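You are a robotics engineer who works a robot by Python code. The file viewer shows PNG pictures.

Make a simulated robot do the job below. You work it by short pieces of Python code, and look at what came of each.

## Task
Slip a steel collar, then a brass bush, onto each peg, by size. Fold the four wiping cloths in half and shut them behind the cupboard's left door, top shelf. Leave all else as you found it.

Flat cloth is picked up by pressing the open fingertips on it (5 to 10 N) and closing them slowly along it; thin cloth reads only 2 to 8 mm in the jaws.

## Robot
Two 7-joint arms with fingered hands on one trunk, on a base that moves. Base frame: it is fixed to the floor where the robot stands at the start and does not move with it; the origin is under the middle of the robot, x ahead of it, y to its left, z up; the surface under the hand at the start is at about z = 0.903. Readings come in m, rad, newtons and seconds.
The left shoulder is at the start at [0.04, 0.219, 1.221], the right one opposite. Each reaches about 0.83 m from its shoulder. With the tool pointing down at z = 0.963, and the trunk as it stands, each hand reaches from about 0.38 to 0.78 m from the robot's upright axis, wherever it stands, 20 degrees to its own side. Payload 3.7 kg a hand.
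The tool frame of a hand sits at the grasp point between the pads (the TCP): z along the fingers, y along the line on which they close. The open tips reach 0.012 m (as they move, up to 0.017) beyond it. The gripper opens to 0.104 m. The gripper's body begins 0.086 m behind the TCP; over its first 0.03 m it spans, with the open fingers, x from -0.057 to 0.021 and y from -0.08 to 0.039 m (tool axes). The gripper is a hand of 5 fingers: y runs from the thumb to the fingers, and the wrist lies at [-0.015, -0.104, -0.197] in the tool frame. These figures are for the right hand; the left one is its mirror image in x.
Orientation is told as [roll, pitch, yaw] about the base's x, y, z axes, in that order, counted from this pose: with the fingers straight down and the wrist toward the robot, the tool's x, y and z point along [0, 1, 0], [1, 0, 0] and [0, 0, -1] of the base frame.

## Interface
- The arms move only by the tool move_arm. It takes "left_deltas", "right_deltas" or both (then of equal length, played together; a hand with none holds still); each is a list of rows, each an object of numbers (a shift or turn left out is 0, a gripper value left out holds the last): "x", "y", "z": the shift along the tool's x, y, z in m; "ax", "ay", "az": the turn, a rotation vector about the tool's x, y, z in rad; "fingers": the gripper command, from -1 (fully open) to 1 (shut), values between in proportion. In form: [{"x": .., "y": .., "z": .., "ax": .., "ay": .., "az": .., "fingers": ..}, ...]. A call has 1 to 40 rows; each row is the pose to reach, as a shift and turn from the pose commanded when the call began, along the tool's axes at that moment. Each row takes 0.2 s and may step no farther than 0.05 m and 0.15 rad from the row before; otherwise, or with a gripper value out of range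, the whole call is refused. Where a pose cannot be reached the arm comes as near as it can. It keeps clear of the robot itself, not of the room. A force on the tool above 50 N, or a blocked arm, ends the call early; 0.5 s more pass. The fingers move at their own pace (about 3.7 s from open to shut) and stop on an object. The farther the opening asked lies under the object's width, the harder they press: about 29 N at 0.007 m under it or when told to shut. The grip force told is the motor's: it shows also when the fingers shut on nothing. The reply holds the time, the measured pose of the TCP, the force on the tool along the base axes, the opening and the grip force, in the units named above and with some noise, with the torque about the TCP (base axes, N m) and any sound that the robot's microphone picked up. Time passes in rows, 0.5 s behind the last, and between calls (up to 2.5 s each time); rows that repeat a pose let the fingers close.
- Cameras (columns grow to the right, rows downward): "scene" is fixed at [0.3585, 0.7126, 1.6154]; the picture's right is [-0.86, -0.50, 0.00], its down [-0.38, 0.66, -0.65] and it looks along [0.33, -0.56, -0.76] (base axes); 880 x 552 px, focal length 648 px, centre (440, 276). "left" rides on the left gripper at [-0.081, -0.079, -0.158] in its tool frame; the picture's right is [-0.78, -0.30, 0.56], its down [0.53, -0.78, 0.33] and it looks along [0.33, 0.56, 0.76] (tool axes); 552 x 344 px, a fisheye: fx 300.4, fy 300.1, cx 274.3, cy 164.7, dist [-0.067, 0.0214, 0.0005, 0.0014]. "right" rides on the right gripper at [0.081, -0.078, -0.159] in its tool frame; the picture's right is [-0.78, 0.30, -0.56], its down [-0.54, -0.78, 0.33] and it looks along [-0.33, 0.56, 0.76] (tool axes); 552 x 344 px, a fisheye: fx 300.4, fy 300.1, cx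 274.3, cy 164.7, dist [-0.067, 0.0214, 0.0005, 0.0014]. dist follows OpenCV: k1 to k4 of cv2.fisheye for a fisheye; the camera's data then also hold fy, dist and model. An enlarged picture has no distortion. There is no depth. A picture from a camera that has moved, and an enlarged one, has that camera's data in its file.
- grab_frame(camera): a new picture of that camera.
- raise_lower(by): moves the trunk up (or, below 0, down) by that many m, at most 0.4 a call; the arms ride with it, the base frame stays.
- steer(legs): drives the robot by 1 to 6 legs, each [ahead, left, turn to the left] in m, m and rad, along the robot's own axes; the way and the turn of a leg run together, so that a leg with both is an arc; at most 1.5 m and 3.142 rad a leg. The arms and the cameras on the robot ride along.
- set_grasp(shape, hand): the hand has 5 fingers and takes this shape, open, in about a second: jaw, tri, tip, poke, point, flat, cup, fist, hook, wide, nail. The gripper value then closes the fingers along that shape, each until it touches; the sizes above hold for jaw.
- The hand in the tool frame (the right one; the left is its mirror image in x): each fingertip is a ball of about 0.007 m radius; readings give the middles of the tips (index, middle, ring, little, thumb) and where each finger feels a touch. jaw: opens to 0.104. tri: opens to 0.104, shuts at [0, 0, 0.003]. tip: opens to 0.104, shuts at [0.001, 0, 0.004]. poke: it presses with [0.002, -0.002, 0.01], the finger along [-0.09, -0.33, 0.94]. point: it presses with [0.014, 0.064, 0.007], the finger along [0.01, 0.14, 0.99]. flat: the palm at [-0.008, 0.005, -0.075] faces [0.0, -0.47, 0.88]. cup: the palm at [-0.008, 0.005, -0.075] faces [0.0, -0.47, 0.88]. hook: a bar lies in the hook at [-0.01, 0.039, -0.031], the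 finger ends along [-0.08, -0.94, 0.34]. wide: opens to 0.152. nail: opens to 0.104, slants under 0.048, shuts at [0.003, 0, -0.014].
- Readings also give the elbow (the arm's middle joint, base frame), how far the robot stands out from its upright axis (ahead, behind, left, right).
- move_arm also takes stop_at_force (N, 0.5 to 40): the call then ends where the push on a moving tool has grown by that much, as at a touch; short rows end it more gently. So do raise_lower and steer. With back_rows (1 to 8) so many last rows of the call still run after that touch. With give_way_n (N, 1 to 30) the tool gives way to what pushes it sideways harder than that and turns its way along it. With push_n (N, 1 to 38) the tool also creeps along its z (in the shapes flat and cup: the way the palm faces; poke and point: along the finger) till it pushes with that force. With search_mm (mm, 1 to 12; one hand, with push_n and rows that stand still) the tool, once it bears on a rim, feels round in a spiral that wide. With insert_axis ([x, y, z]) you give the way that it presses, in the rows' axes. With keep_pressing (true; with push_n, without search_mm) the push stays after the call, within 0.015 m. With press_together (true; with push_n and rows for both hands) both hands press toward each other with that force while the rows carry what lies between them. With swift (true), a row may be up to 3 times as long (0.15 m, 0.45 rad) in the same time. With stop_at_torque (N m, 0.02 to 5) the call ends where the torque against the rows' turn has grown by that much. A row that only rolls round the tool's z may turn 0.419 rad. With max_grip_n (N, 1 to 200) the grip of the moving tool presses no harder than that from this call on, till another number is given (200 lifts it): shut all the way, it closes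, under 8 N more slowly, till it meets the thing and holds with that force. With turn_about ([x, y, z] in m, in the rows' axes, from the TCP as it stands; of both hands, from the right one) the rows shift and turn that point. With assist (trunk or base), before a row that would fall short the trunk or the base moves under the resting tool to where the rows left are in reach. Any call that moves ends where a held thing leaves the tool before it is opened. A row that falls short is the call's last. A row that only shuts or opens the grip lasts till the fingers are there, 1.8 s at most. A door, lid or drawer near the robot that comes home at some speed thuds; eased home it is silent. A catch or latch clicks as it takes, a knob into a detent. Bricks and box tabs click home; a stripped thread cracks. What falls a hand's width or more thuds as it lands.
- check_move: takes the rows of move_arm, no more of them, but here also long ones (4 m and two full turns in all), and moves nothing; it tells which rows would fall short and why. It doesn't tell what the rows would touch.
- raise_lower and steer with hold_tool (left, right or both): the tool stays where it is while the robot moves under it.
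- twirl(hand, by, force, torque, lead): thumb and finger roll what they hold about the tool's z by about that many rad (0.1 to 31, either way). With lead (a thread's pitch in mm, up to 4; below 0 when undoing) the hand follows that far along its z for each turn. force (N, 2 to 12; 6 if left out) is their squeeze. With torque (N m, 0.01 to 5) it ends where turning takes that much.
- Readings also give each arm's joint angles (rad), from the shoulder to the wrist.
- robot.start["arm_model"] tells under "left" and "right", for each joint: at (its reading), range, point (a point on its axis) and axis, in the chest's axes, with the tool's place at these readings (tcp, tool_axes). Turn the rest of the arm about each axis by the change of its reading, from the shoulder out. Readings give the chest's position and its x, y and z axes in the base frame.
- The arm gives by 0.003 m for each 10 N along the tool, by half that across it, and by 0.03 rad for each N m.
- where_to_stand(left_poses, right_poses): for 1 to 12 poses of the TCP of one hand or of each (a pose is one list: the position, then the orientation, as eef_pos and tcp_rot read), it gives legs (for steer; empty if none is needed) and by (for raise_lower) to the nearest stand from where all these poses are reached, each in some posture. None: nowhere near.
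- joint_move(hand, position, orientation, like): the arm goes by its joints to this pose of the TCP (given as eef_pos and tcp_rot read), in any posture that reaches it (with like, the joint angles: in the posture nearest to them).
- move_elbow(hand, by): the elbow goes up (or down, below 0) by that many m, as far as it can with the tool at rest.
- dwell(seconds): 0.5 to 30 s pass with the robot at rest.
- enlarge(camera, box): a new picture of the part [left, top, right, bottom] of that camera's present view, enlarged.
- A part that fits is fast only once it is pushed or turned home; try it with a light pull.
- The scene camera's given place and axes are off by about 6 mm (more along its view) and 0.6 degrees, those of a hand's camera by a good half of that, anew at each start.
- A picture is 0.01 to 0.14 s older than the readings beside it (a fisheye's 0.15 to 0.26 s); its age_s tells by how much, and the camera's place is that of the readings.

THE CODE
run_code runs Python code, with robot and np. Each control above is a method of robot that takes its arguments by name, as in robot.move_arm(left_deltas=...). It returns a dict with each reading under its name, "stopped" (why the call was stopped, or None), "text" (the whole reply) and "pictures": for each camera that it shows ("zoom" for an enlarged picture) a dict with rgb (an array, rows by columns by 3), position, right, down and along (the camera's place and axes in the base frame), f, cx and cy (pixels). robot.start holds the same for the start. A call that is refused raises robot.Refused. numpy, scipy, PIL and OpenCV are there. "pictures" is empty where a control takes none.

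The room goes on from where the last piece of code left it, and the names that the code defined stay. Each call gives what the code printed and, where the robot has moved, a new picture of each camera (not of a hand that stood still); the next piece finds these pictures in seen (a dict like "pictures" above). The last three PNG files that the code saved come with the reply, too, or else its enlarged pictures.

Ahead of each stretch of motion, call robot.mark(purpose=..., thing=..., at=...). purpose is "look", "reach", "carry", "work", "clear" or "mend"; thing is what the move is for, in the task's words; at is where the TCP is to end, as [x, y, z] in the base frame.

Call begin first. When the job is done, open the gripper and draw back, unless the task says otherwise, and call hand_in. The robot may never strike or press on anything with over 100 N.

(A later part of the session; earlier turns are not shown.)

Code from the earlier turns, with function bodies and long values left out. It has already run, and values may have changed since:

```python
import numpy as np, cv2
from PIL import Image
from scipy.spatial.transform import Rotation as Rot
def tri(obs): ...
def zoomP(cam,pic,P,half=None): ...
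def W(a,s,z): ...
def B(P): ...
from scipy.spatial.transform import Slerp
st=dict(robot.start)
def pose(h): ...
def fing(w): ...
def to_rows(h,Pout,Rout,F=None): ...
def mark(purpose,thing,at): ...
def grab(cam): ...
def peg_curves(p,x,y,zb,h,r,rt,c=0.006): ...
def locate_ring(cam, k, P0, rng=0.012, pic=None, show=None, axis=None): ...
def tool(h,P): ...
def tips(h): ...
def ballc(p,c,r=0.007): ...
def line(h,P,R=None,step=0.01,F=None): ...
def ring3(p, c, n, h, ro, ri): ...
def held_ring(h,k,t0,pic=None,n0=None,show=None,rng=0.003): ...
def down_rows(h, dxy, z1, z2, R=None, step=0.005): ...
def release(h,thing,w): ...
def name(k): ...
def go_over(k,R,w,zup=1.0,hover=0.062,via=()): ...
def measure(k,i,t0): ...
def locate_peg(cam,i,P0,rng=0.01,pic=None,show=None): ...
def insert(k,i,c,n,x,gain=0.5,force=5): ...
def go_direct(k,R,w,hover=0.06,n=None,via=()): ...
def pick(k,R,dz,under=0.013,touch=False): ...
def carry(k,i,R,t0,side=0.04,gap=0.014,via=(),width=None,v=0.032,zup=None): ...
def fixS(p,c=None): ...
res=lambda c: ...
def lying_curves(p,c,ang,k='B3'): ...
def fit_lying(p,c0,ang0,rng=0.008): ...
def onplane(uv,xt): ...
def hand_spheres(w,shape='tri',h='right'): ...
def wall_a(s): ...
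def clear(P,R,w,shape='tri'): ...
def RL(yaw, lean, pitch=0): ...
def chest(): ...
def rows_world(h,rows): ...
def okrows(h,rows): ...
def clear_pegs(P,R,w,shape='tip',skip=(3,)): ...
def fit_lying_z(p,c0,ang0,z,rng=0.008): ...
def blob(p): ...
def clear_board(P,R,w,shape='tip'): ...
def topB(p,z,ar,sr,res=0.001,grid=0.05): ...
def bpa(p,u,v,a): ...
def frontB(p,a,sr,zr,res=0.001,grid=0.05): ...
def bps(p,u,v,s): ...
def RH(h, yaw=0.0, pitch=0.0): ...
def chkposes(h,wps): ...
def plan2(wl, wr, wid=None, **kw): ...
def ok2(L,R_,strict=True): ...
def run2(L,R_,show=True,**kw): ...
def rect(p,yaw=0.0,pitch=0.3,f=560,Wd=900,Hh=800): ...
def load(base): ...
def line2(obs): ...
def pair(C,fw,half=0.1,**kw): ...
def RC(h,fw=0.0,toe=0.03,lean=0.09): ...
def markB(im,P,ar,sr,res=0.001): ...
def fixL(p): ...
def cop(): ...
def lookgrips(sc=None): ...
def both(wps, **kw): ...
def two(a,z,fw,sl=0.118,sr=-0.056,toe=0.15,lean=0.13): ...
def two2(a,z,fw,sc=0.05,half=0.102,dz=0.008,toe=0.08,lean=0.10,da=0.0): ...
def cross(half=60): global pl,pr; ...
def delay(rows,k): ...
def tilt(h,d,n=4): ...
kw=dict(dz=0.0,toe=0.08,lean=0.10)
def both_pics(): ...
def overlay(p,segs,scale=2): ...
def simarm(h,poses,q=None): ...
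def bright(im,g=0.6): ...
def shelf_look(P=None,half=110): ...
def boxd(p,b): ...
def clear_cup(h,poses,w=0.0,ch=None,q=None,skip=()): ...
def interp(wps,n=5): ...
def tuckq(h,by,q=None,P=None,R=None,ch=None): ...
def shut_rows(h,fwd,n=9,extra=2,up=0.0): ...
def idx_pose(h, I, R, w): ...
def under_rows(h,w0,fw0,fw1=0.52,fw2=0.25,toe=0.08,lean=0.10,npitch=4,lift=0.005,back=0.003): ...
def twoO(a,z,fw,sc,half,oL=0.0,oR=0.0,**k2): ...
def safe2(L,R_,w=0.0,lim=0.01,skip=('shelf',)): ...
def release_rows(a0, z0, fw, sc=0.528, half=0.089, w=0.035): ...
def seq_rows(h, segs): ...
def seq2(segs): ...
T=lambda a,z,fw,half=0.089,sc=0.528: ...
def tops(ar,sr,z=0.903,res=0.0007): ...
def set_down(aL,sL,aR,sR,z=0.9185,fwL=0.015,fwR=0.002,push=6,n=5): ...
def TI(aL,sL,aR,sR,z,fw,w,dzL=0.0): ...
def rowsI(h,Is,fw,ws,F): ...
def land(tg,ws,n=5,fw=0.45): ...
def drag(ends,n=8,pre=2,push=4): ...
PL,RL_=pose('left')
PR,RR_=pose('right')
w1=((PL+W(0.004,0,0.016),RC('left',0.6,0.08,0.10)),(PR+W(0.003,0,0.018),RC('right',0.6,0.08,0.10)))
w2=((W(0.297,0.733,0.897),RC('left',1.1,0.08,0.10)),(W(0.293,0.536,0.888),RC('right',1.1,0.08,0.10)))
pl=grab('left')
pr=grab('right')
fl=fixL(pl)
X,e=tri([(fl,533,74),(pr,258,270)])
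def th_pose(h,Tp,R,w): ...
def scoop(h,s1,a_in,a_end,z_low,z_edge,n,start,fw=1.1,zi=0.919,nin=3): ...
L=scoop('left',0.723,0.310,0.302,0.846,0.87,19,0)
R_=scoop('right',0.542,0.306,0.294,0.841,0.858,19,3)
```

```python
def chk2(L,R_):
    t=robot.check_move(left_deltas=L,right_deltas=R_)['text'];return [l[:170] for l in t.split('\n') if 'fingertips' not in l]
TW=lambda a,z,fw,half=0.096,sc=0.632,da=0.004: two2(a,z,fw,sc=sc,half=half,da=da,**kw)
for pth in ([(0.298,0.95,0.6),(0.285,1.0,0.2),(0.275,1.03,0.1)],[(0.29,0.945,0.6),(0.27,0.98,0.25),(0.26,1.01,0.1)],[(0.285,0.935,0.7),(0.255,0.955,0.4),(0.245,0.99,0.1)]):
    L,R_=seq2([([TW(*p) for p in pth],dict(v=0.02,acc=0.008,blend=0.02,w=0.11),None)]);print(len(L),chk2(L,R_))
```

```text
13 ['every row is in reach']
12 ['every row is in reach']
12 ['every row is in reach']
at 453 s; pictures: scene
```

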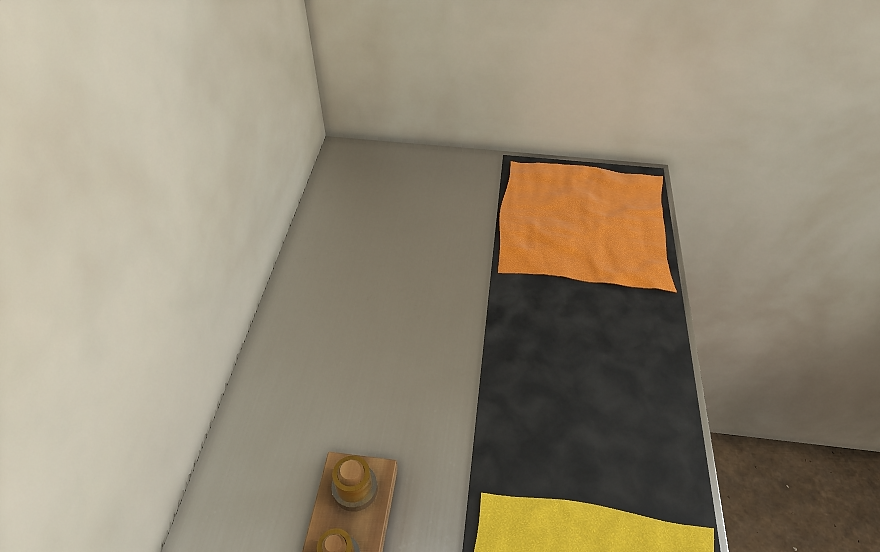

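```python
pth=[(0.29,0.945,0.6),(0.27,0.98,0.25),(0.26,1.01,0.1)]
wp=[TW(*p) for p in pth]
L,R_=seq2([(wp,dict(v=0.02,acc=0.008,blend=0.02,w=0.11),None)]);ok2(L,R_)
mark('work','white wiping cloth',wp[-1][1][0])
r=run2(L,R_)
cross(45);both_pics();tops((0.24,0.56),(0.46,0.81),0.904,0.0006)
```

```text
t 456.1 stopped: None | base [-0.1521  0.5336  0.008 ] chest z 1.2226
  left B [0.2641 0.7281 1.0096] rpy [-0.091 -0.103 -0.07 ] F [0.4, -0.5, -0.5] w 0.0 gf 11.4 elb [0.009 0.944 1.   ]
  right B [0.2557 0.5363 1.01  ] rpy [ 0.094 -0.105  0.09 ] F [0.1, 0.2, -0.5] w 0.0 gf 12.1 elb [0.073 0.317 0.965]
  > left joints allow a turn about the tool's z of: [4.189, -0.349]
  > right joints allow a turn about the tool's z of: [0.0, -4.363]
  > stops so far: 2
at 456 s; pictures: scene, right, left, z3.png, z1.png, z2.png
```

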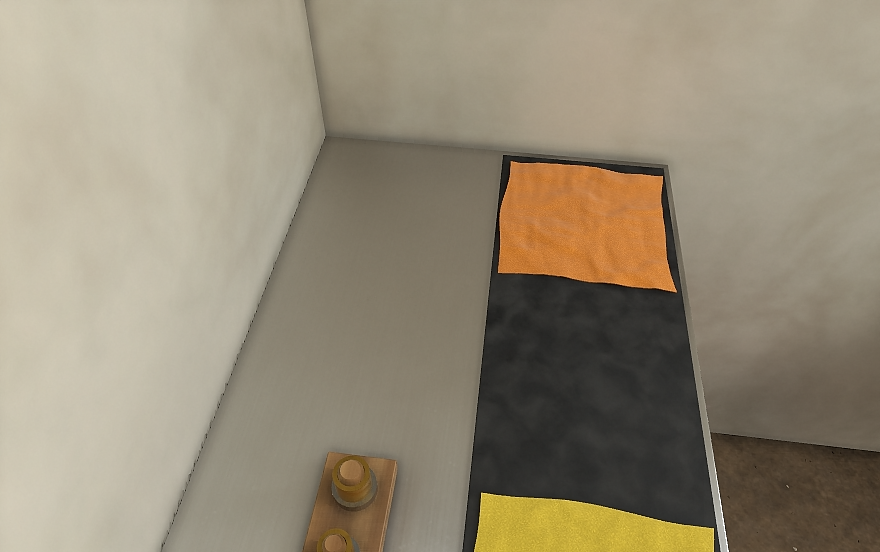

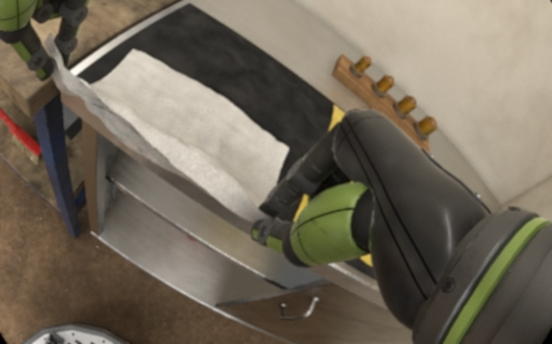

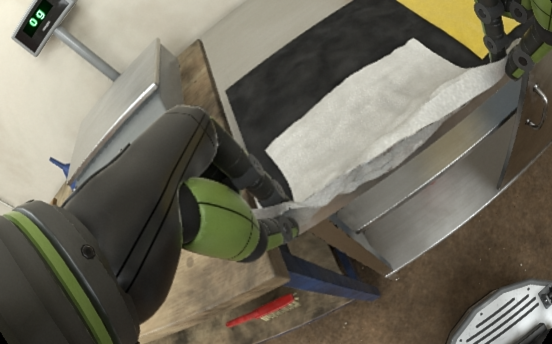

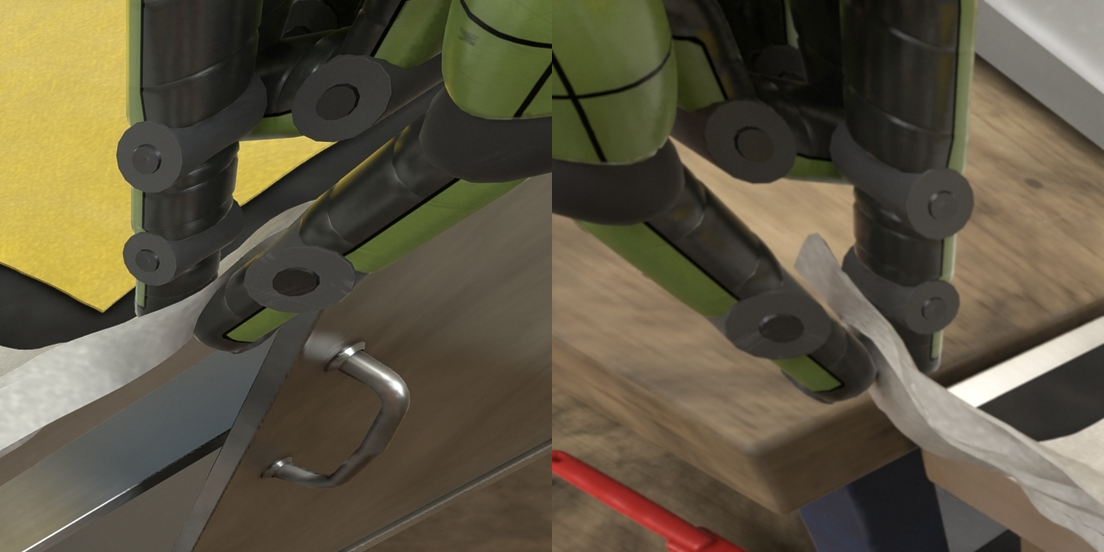

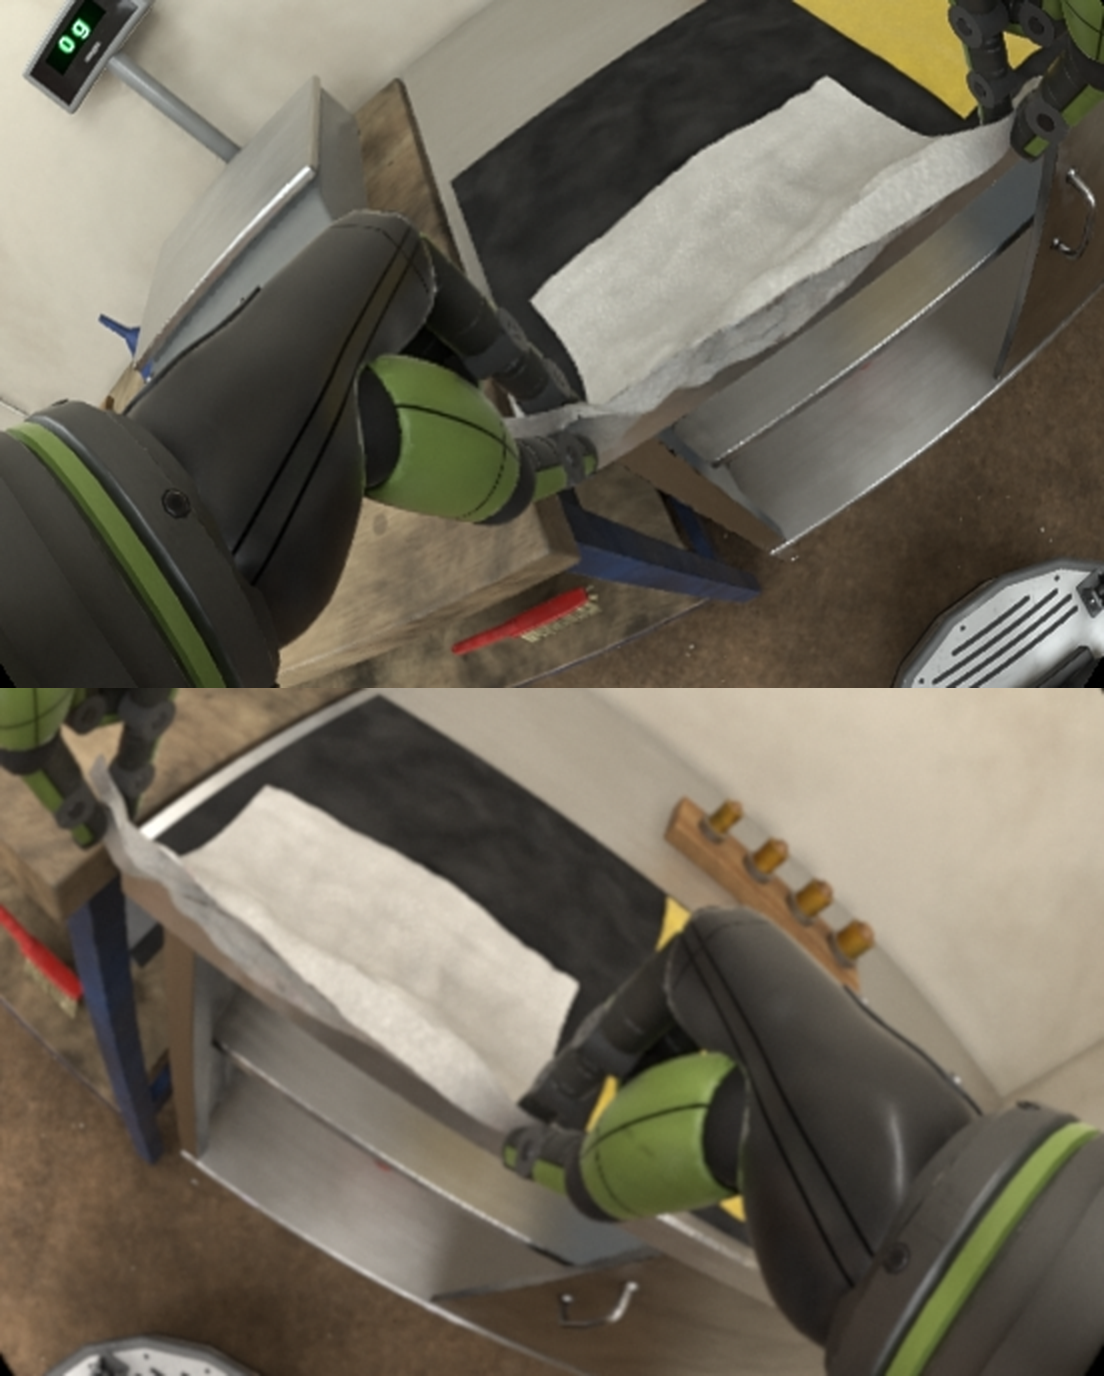

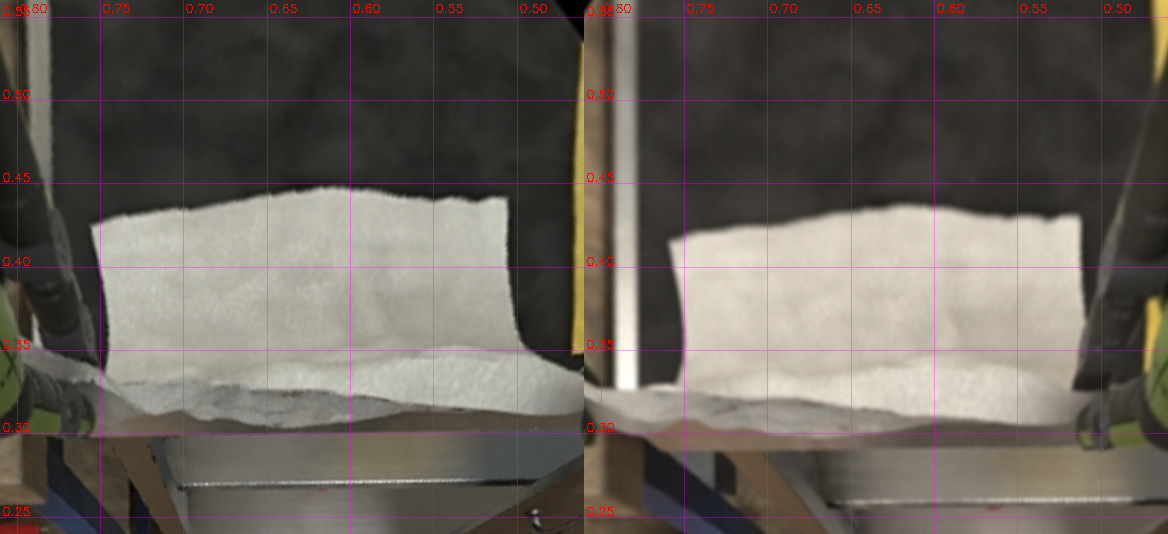

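```python
def TA(aL,aR,z,fw,sL=0.729,sR=0.536): return (W(aL,sL,z),RC('left',fw,0.08,0.10)),(W(aR,sR,z),RC('right',fw,0.08,0.10))
wp0=[TA(0.259,0.243,1.008,0.1)]
wp=[TA(0.30,0.295,1.005,0.0),TA(0.35,0.348,0.99,-0.15),TA(0.38,0.378,0.958,-0.27),TA(0.391,0.389,0.926,-0.32)]
L,R_=seq2([(wp0,dict(n=3),None),(wp,dict(v=0.018,acc=0.006,blend=0.03),None)]);print(len(L),chk2(L,R_))
```

```text
17 ['every row is in reach']
at 456 s; pictures: scene
```

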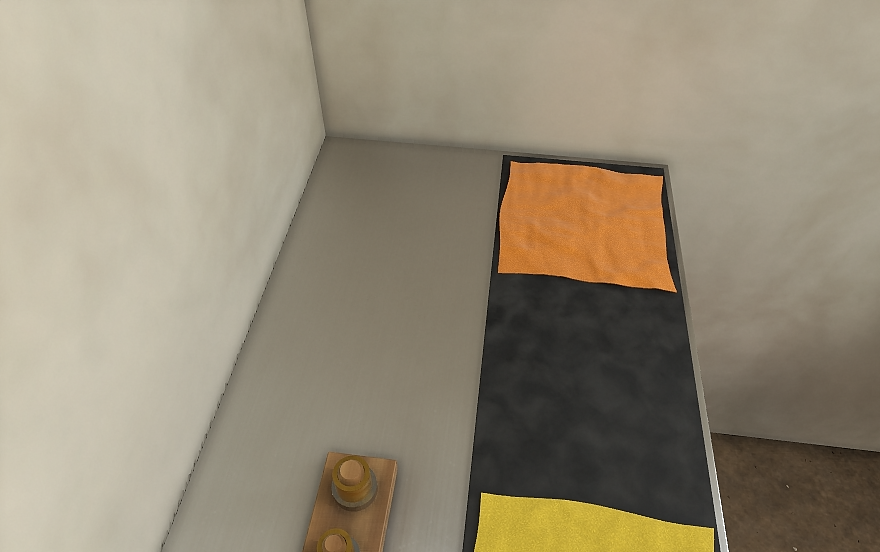

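```python
mark('work','white wiping cloth',wp[-1][1][0])
r=run2(L,R_)
cross(45);both_pics();tops((0.24,0.56),(0.46,0.81),0.906,0.0006)
```

```text
t 460.0 stopped: None | base [-0.1521  0.5336  0.008 ] chest z 1.223
  left B [0.3903 0.7285 0.9246] rpy [-0.126  0.318 -0.072] F [0.1, -0.6, -0.6] w 0.0 gf 11.7 elb [0.104 0.879 1.029]
  right B [0.3884 0.5357 0.9257] rpy [0.126 0.316 0.096] F [0.2, 0.0, 0.0] w 0.0 gf 12.3 elb [0.163 0.279 1.069]
  > left joints allow a turn about the tool's z of: [1.571, -1.92]
  > right joints allow a turn about the tool's z of: [1.396, -1.571]
  > stops so far: 2
at 460 s; pictures: scene, right, left, z3.png, z1.png, z2.png
```

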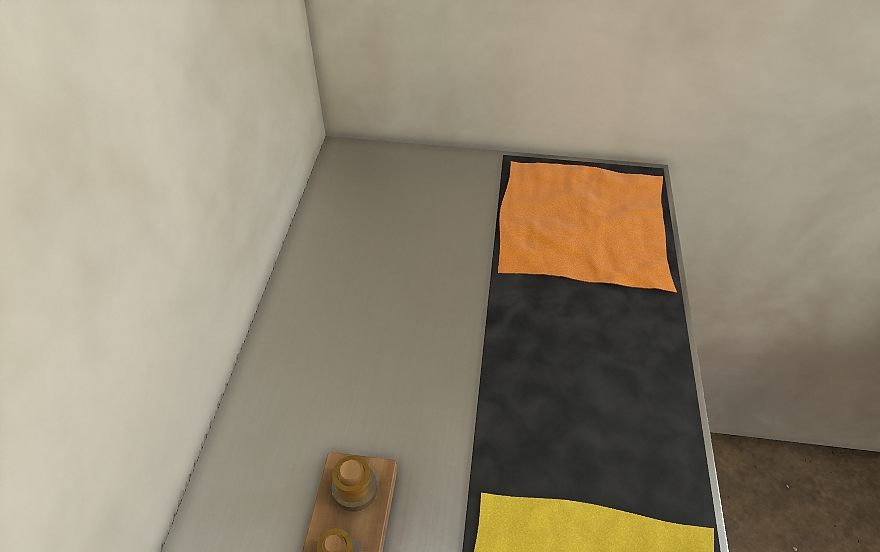

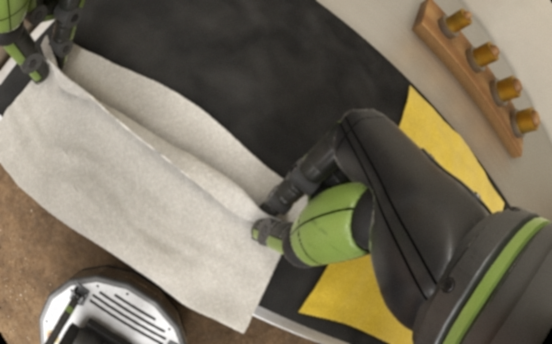

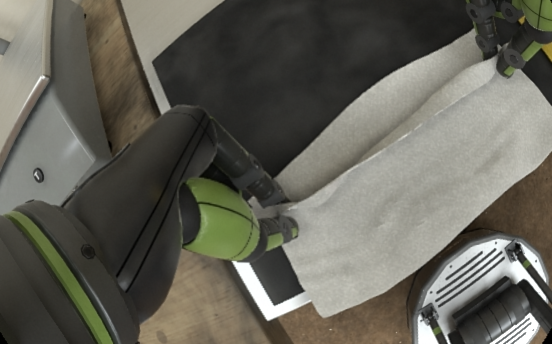

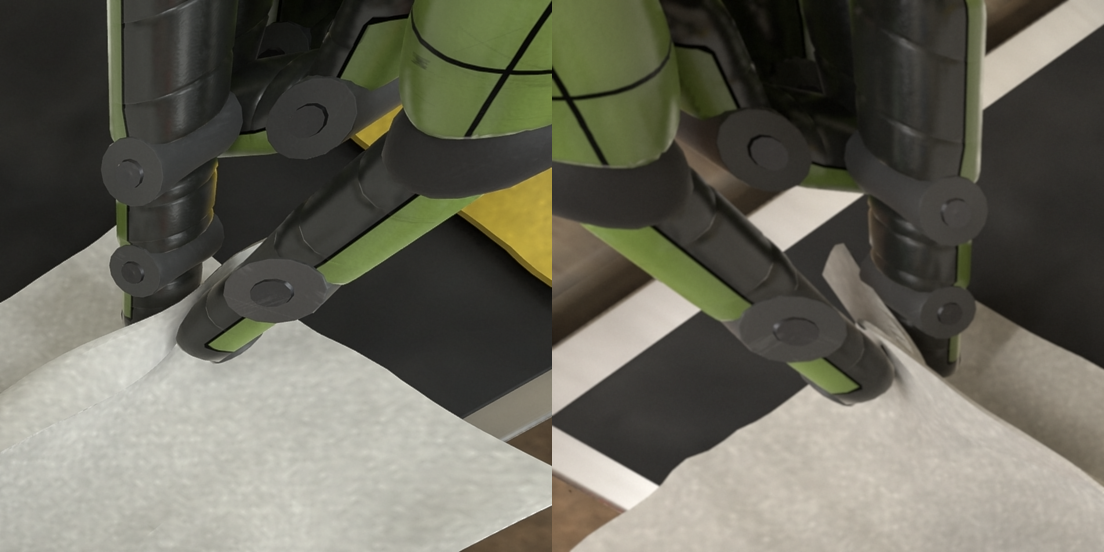

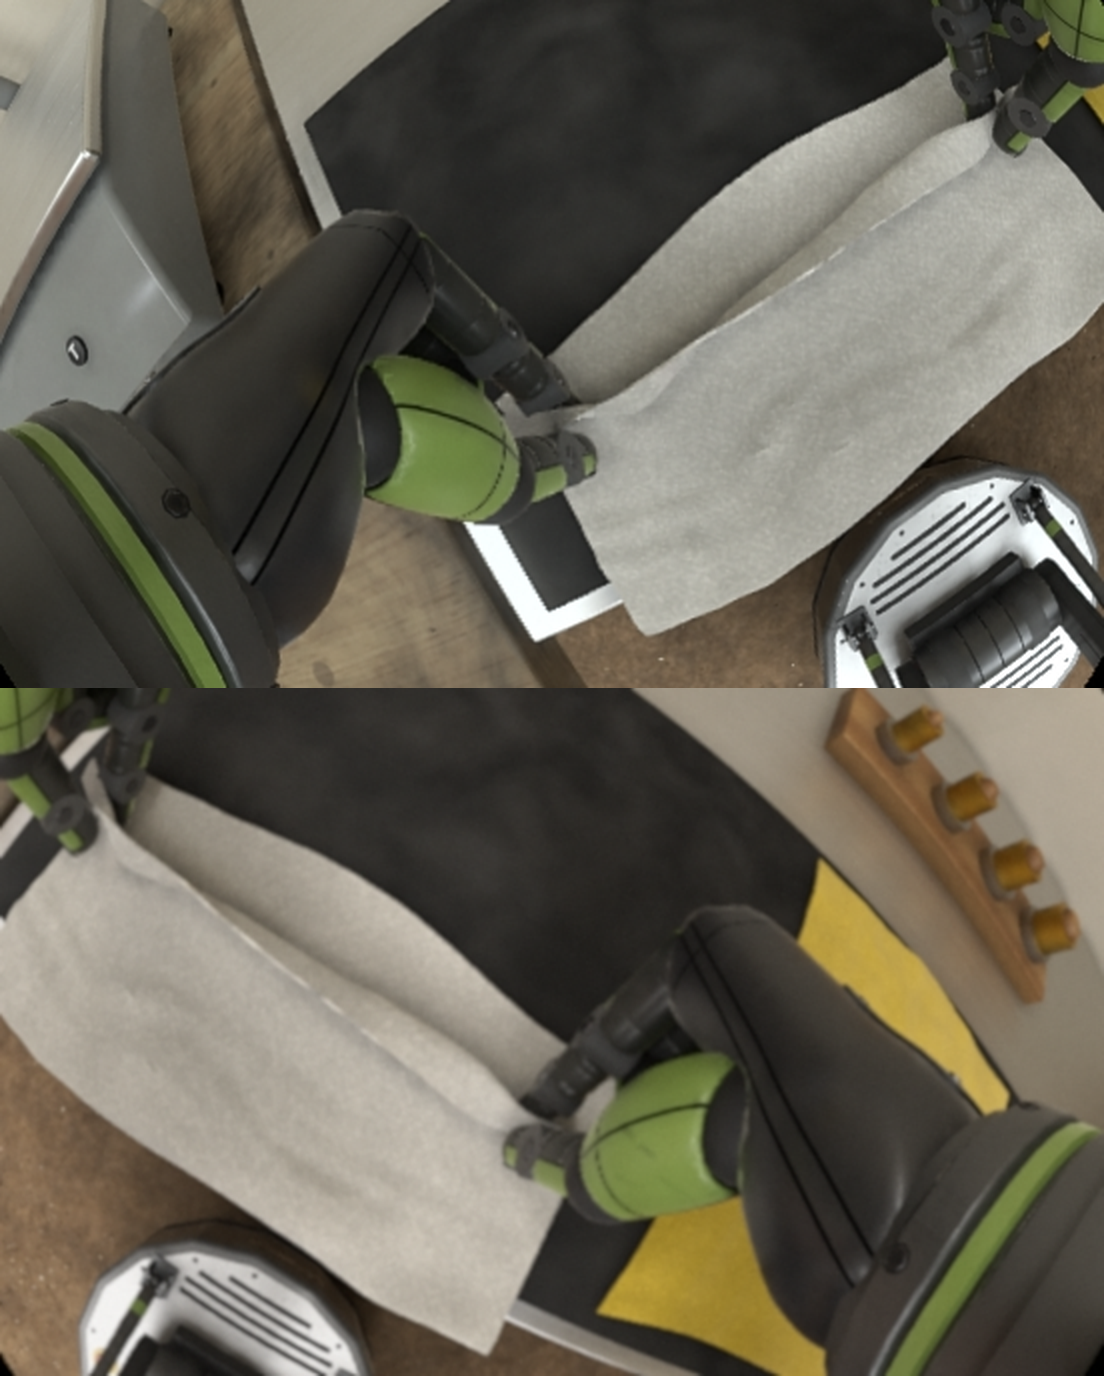

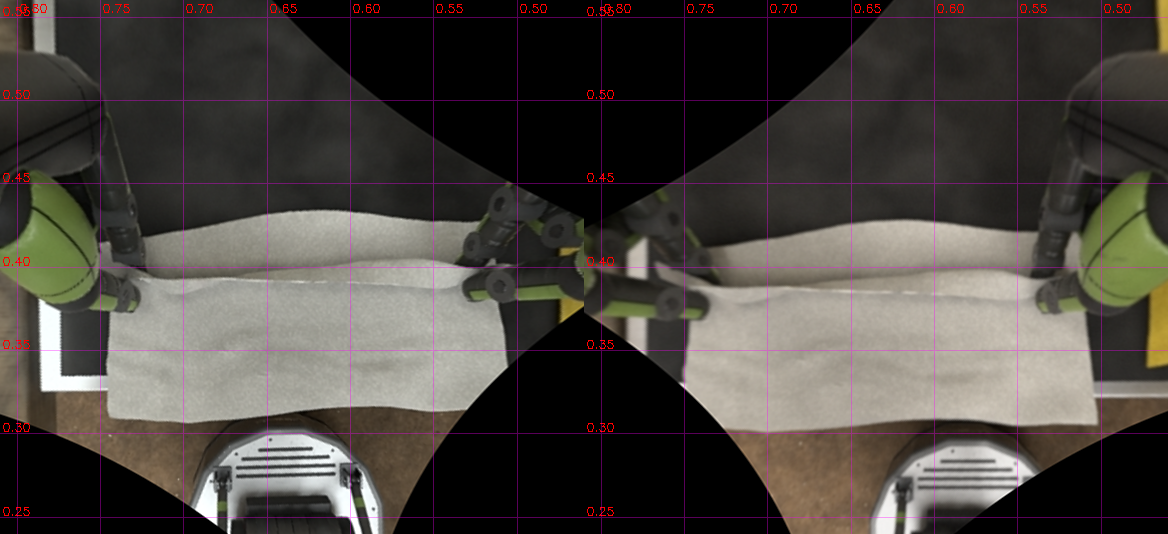

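```python
def lay_out(aL,aR,sL,sR,a_back=0.345):
    TAs=lambda a1,a2,z,fw: TA(a1,a2,z,fw,sL,sR)
    L,R_=seq2([([TAs(aL,aR,0.9215,-0.03)],dict(n=9),0.045),([TAs(aL+0.004,aR+0.004,0.96,0.05),TAs(a_back,a_back,0.975,0.3)],dict(v=0.028,acc=0.01,blend=0.025),0.06)])
    return [dict(fingers=fing(0.045))]+L,[dict(fingers=fing(0.045))]+R_
L,R_=lay_out(0.452,0.452,0.729,0.536);print(len(L),ok2(L,R_))
mark('clear','white wiping cloth',W(0.345,0.536,0.975))
r=run2(L,R_)
pl=grab('left');pr=grab('right');both_pics();tops((0.24,0.56),(0.46,0.81),0.908,0.0006)
```

```text
19 every row is in reach
t 465.0 stopped: None | base [-0.1521  0.5336  0.008 ] chest z 1.2226
  left B [0.3458 0.7293 0.9761] rpy [-0.075 -0.294 -0.076] F [0.4, -0.1, -0.2] w 0.0573 gf 0.1 elb [-0.002  0.938  0.989]
  right B [0.3451 0.5357 0.9752] rpy [ 0.078 -0.297  0.09 ] F [0.2, 0.1, -0.6] w 0.0569 gf 0.0 elb [0.122 0.224 1.029]
  > left joints allow a turn about the tool's z of: [4.014, -1.396]
  > right joints allow a turn about the tool's z of: [0.698, -4.189]
  > stops so far: 2
at 465 s; pictures: scene, right, left, z1.png, z2.png
```

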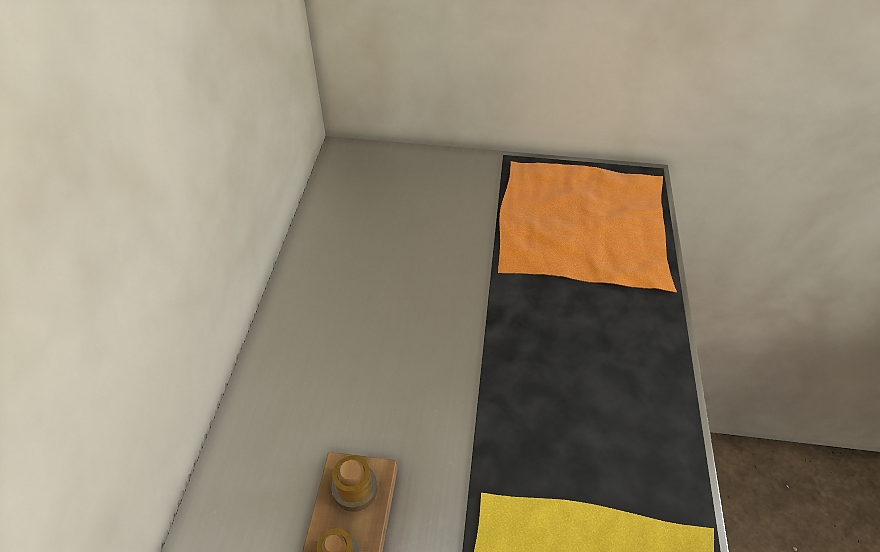

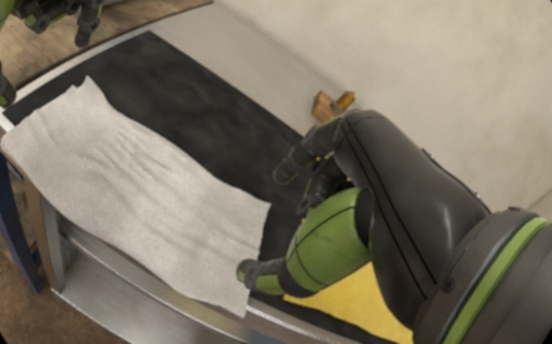

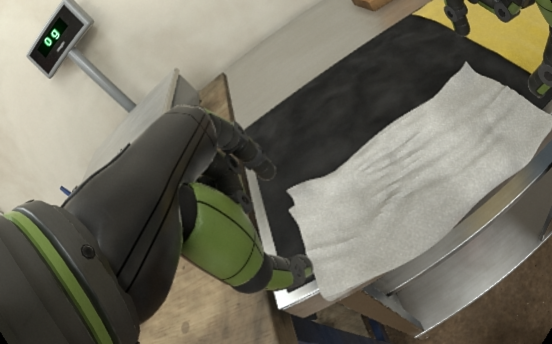

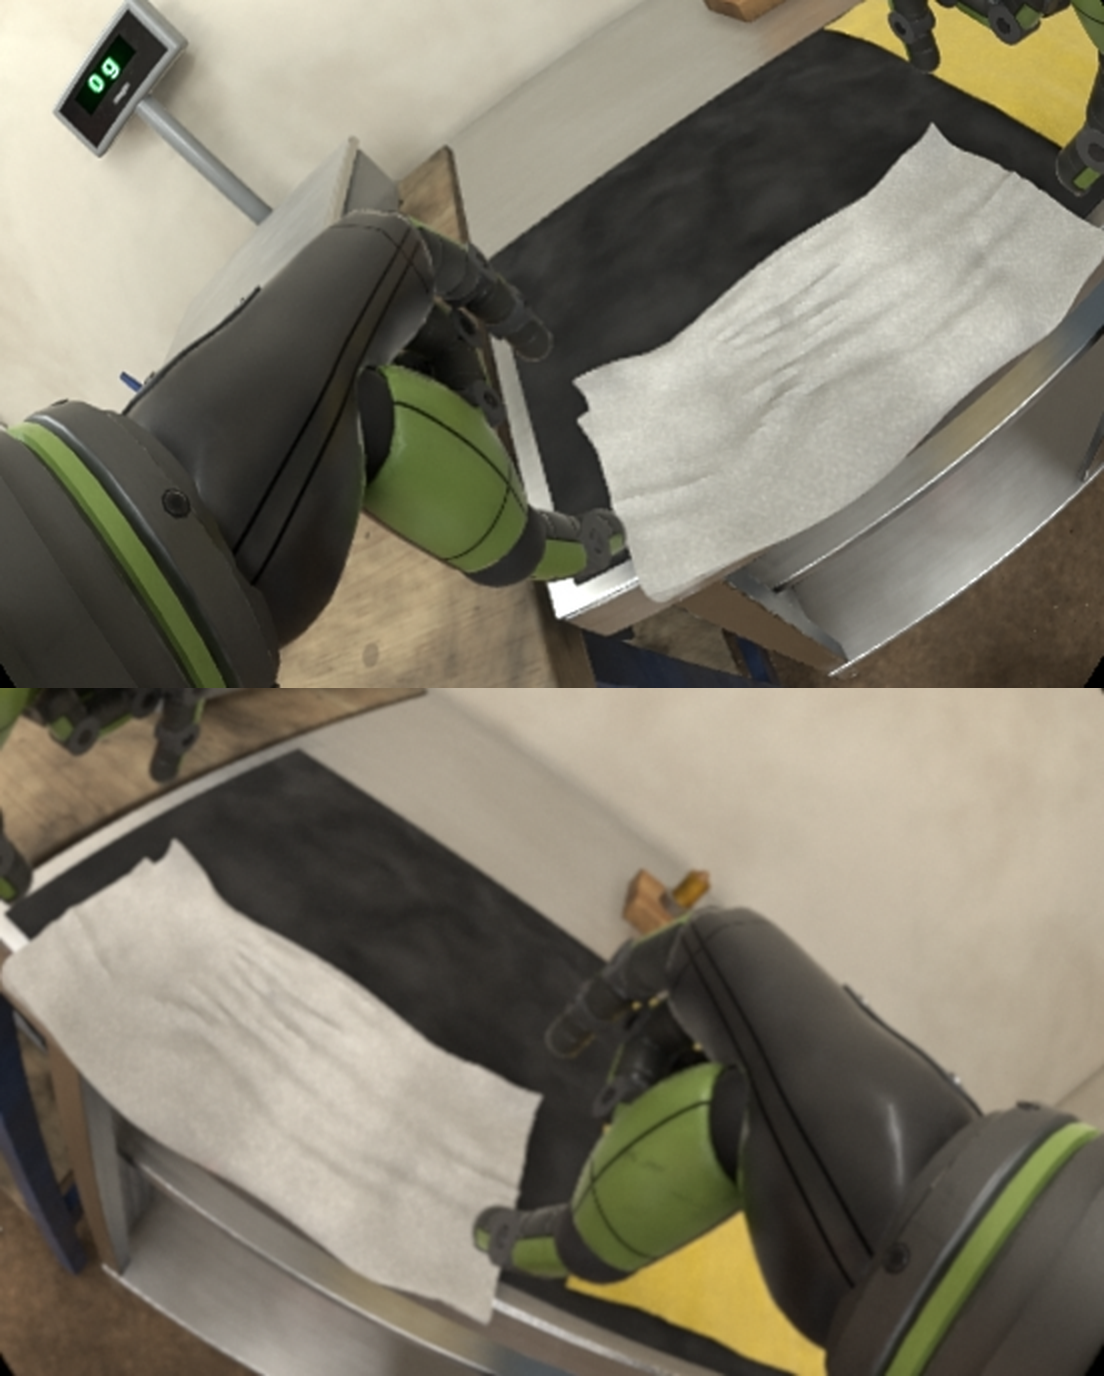

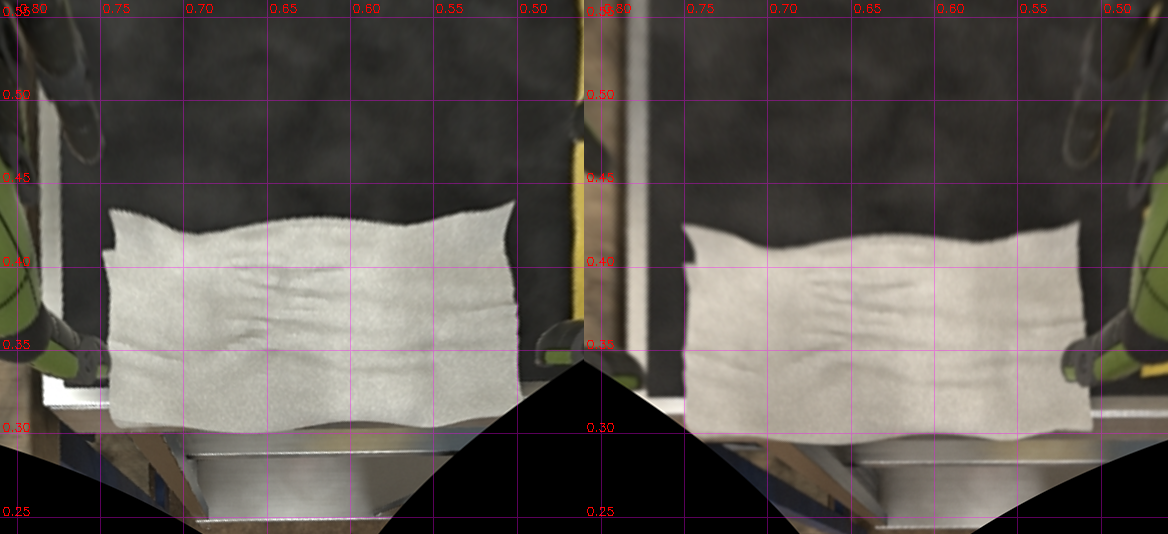

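```python
def TT(aL,aR,sL,sR,z,fw,w):
    RL_=RC('left',fw,0.08,0.10);RR_=RC('right',fw,0.08,0.10)
    return (th_pose('left',W(aL,sL,z),RL_,w),RL_),(th_pose('right',W(aR,sR,z),RR_,w),RR_)
def scoop_rows(fL,fR,sL,sR,a_edge,z_low=0.884,fw=0.8,w0=0.057,depth=0.005):
    # f: the worktop's face; a_edge: how far the cloth stands out before it
    pre=[TT(fL-a_edge-0.024,fR-a_edge-0.024,sL,sR,0.925,0.6,w0),TT(fL-a_edge-0.022,fR-a_edge-0.022,sL,sR,z_low,fw,w0),TT(fL-0.012,fR-0.012,sL,sR,z_low,fw,w0)]
    segs=[(pre,dict(v=0.02,acc=0.009,blend=0.012),w0)]
    n=int(np.ceil(w0/0.0056))
    for k in range(n+2):
        w=max(0,w0-0.0056*(k+1));D=w+0.015
        z=np.interp(D,[0.015,0.022,0.03,0.052],[0.9112,0.9075,0.902,z_low]);da=np.interp(D,[0.015,0.022,0.03,0.052],[depth,-0.004,-0.0105,-0.012])
        segs.append(([TT(fL+da,fR+da,sL,sR,z,fw,w)],dict(n=1,nmin=1),-1))
    L,R_=seq2([(a_,b_,None if c_==-1 else c_) for a_,b_,c_ in segs])
    for rows in (L,R_):
        for q in rows[-(n+2):]: q['fingers']=1.0
    return L,R_
L,R_=scoop_rows(0.323,0.318,0.722,0.532,0.019)
print(len(L),ok2(L,R_));print([B(P).round(3).tolist() for P,R in rows_world('right',R_)])
```

```text
22 every row is in reach
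[[0.342, 0.536, 0.973], [0.333, 0.535, 0.967], [0.319, 0.535, 0.958], [0.306, 0.535, 0.948], [0.302, 0.535, 0.932], [0.302, 0.535, 0.916], [0.315, 0.535, 0.912], [0.325, 0.535, 0.912], [0.329, 0.535, 0.912], [0.327, 0.535, 0.91], [0.325, 0.534, 0.908], [0.323, 0.534, 0.906], [0.321, 0.534, 0.906], [0.32, 0.534, 0.908], [0.318, 0.533, 0.911], [0.317, 0.533, 0.914], [0.317, 0.533, 0.916], [0.32, 0.533, 0.918], [0.325, 0.532, 0.918], [0.326, 0.532, 0.919], [0.326, 0.532, 0.919], [0.326, 0.532, 0.919]]
at 465 s; pictures: scene
```

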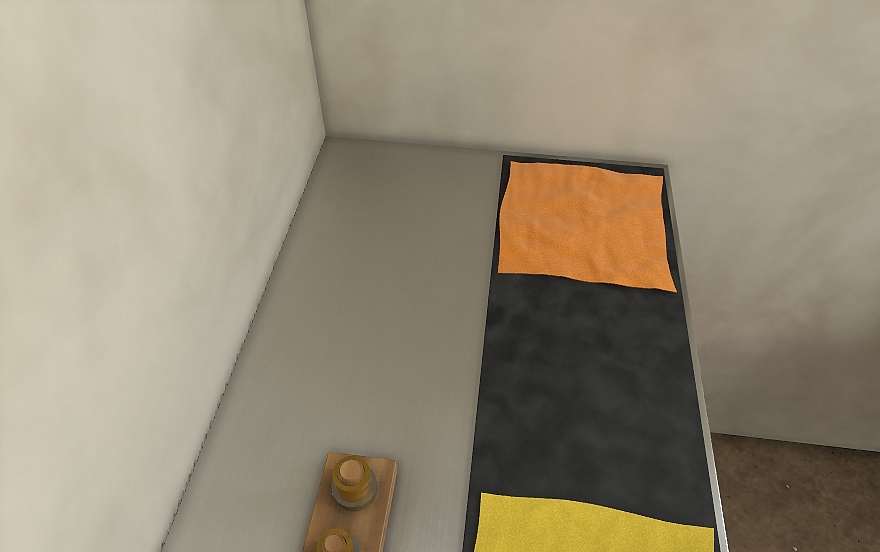

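```python
def scoop_rows(fL,fR,sL,sR,a_edge,fw=0.8,w0=0.057,z0=0.908,deep=0.008):
    P_=lambda da,z,f=fw: TA(fL+da,fR+da,z,f,sL,sR)
    back=-a_edge+0.002
    segs=[([P_(back,0.948,0.6),P_(back,z0+0.002),P_(-0.001,z0)],dict(v=0.02,acc=0.009,blend=0.012),w0)]
    n=int(np.ceil(w0/0.0056))
    for k in range(n+1):
        D=max(0,w0-0.0056*(k+1))+0.015
        segs.append(([P_(np.interp(D,[0.015,0.022,0.03],[deep,0.003,-0.001]),np.interp(D,[0.015,0.022,0.03,0.055],[0.919,0.918,0.915,z0]))],dict(n=1,nmin=1),None))
    L,R_=seq2(segs)
    for rows in (L,R_):
        for q in rows[-(n+1):]: q['fingers']=1.0
    return L,R_
L,R_=scoop_rows(0.323,0.318,0.722,0.532,0.019)
print(len(L),ok2(L,R_))
mark('reach','white wiping cloth',rows_world('right',R_)[-1][0])
r=run2(L,R_,max_grip_n=12)
for h in ('left','right'): print(h,np.array([B(t) for t in tips(h)])[[0,4]].round(4),np.array(st[h+'_fingertips'])[[0,4]])
cross(45);both_pics()
```

```text
20 every row is in reach
t 472.5 stopped: stopped in row 19 (left hand): the held thing left the tool; the commanded pose is now the measured one | base [-0.1521  0.5336  0.008 ] chest z 1.2231
  left B [0.3221 0.7213 0.9184] rpy [-0.023 -0.782 -0.1  ] F [-7.0, -2.5, -0.7] w 0.014 gf 4.9 elb [-0.146  0.892  0.938]
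  right B [0.3246 0.532  0.9193] rpy [ 0.012 -0.789  0.124] F [-0.1, -0.3, -0.7] w 0.0 gf 9.3 elb [0.064 0.198 0.987]
  > left_touch: [-, -, -, -, [0.0054, -0.0136, 0.0112]]
  > left joints allow a turn about the tool's z of: [1.222, -0.698]
  > right joints allow a turn about the tool's z of: [1.396, -2.094]
  > stops so far: 2
  > stopped in row 19 (left hand): the held thing left the tool; the commanded pose is now the measured one
left [[0.3302 0.7196 0.9235]
 [0.3149 0.7216 0.9064]] [[-0.0008  0.0095  0.0022]
 [-0.0003 -0.0135  0.0035]]
right [[0.3328 0.5342 0.9208]
 [0.323  0.5312 0.9114]] [[ 0.0012  0.007   0.0049]
 [-0.0006 -0.0068  0.0044]]
at 474 s; pictures: scene, right, left, z3.png, z1.png
```

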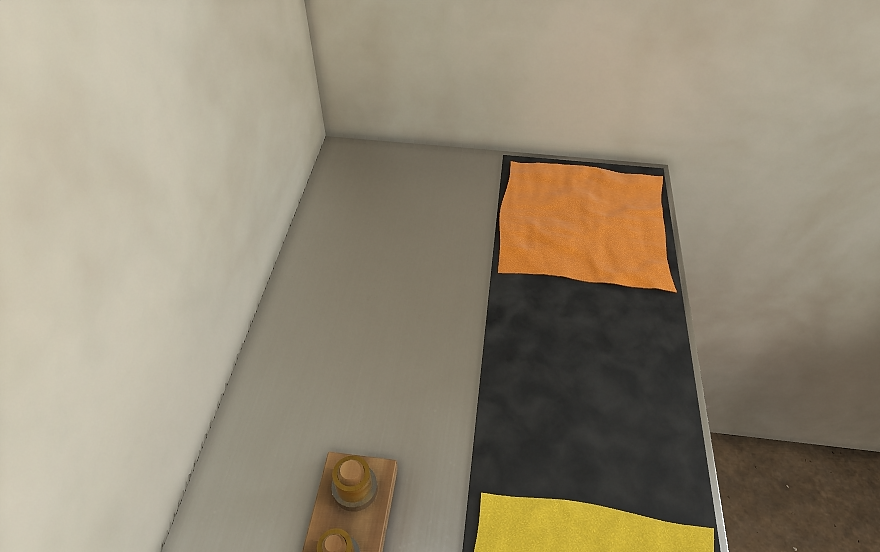

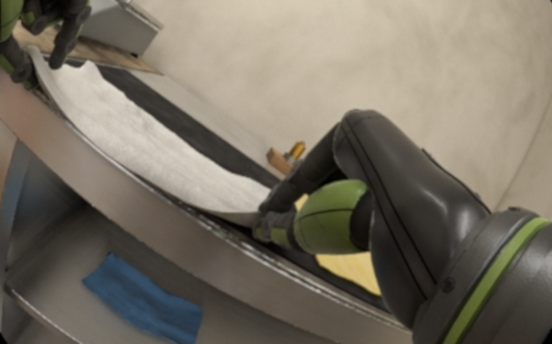

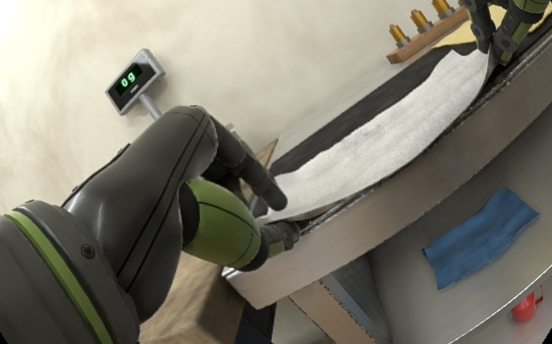

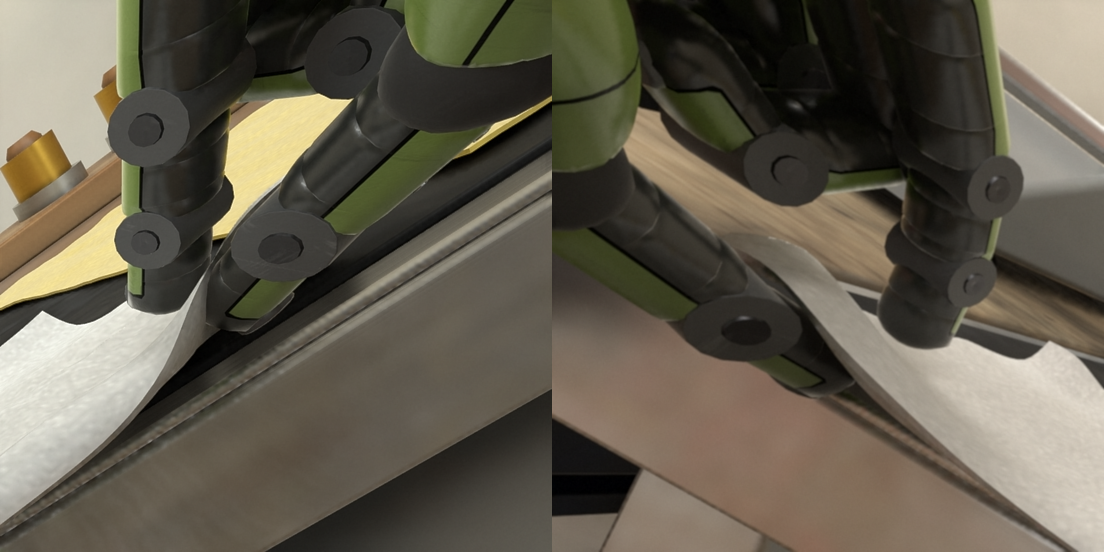

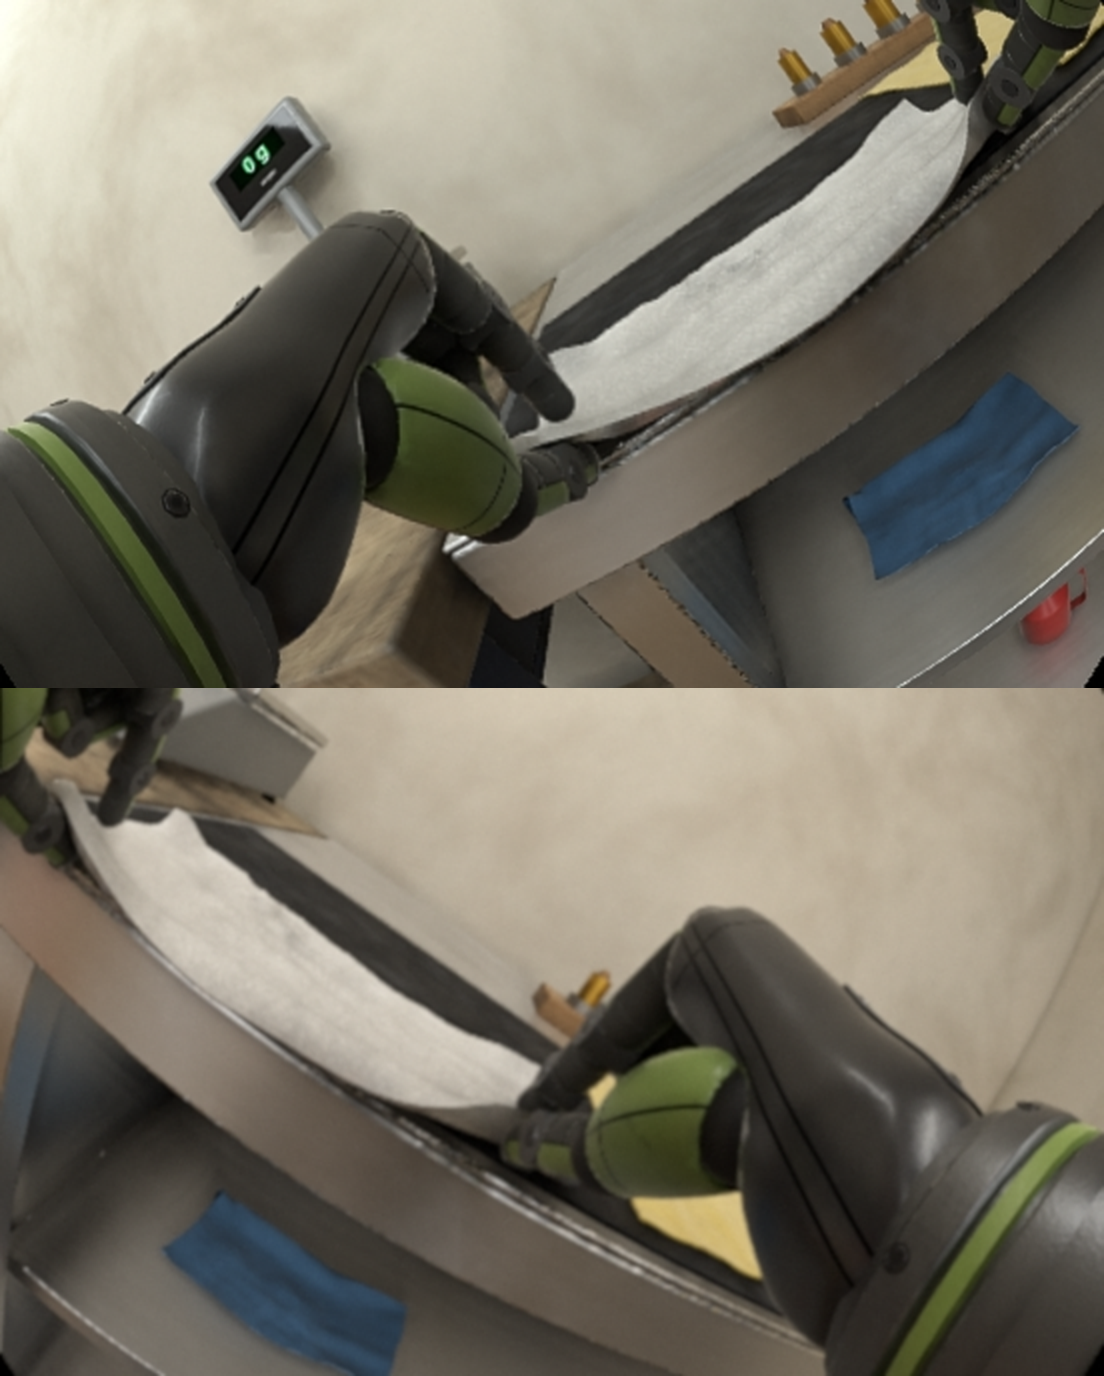

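```python
P,R=pose('left')
Lr=to_rows('left',[P+W(0,0,0.004),P+W(0.004,0,0.0055),P+W(0.007,0,0.0055),P+W(0.007,0,0.0055),P+W(0.007,0,0.0055)],[R]*5,[None,None,1.0,1.0,1.0])
Rr=[dict(fingers=1.0) for _ in range(5)]
r=run2(Lr,Rr,max_grip_n=12)
for h in ('left','right'): print(h,np.array([B(t) for t in tips(h)])[[0,4]].round(4),np.array(st[h+'_fingertips'])[[0,4]])
cross(35)
Image.fromarray(np.hstack([zoomP('left',pl,pose('left')[0],50)['rgb'],zoomP('right',pr,pose('right')[0],50)['rgb']])).save('z2.png')
```

```text
t 477.7 stopped: None | base [-0.1522  0.5336  0.008 ] chest z 1.223
  left B [0.3263 0.721  0.9243] rpy [-0.025 -0.777 -0.098] F [-12.2, -5.1, -0.5] w 0.014 gf 4.9 elb [-0.137  0.896  0.939]
  right B [0.3253 0.5327 0.9189] rpy [ 0.012 -0.79   0.124] F [-0.1, -0.2, -0.3] w 0.0 gf 12.2 elb [0.065 0.199 0.987]
  > left_touch: [-, -, -, -, [0.0068, -0.0211, 0.0118]]
  > left joints allow a turn about the tool's z of: [1.222, -0.698]
  > right joints allow a turn about the tool's z of: [1.396, -2.094]
  > stops so far: 2
left [[0.3344 0.7193 0.9294]
 [0.3164 0.722  0.9089]] [[-0.0008  0.0095  0.0022]
 [ 0.0002 -0.0179  0.004 ]]
right [[0.3335 0.535  0.9204]
 [0.3249 0.5306 0.9121]] [[ 0.0012  0.007   0.0049]
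 [-0.0021 -0.0053  0.0043]]
at 480 s; pictures: scene, left, z3.png, z2.png
```

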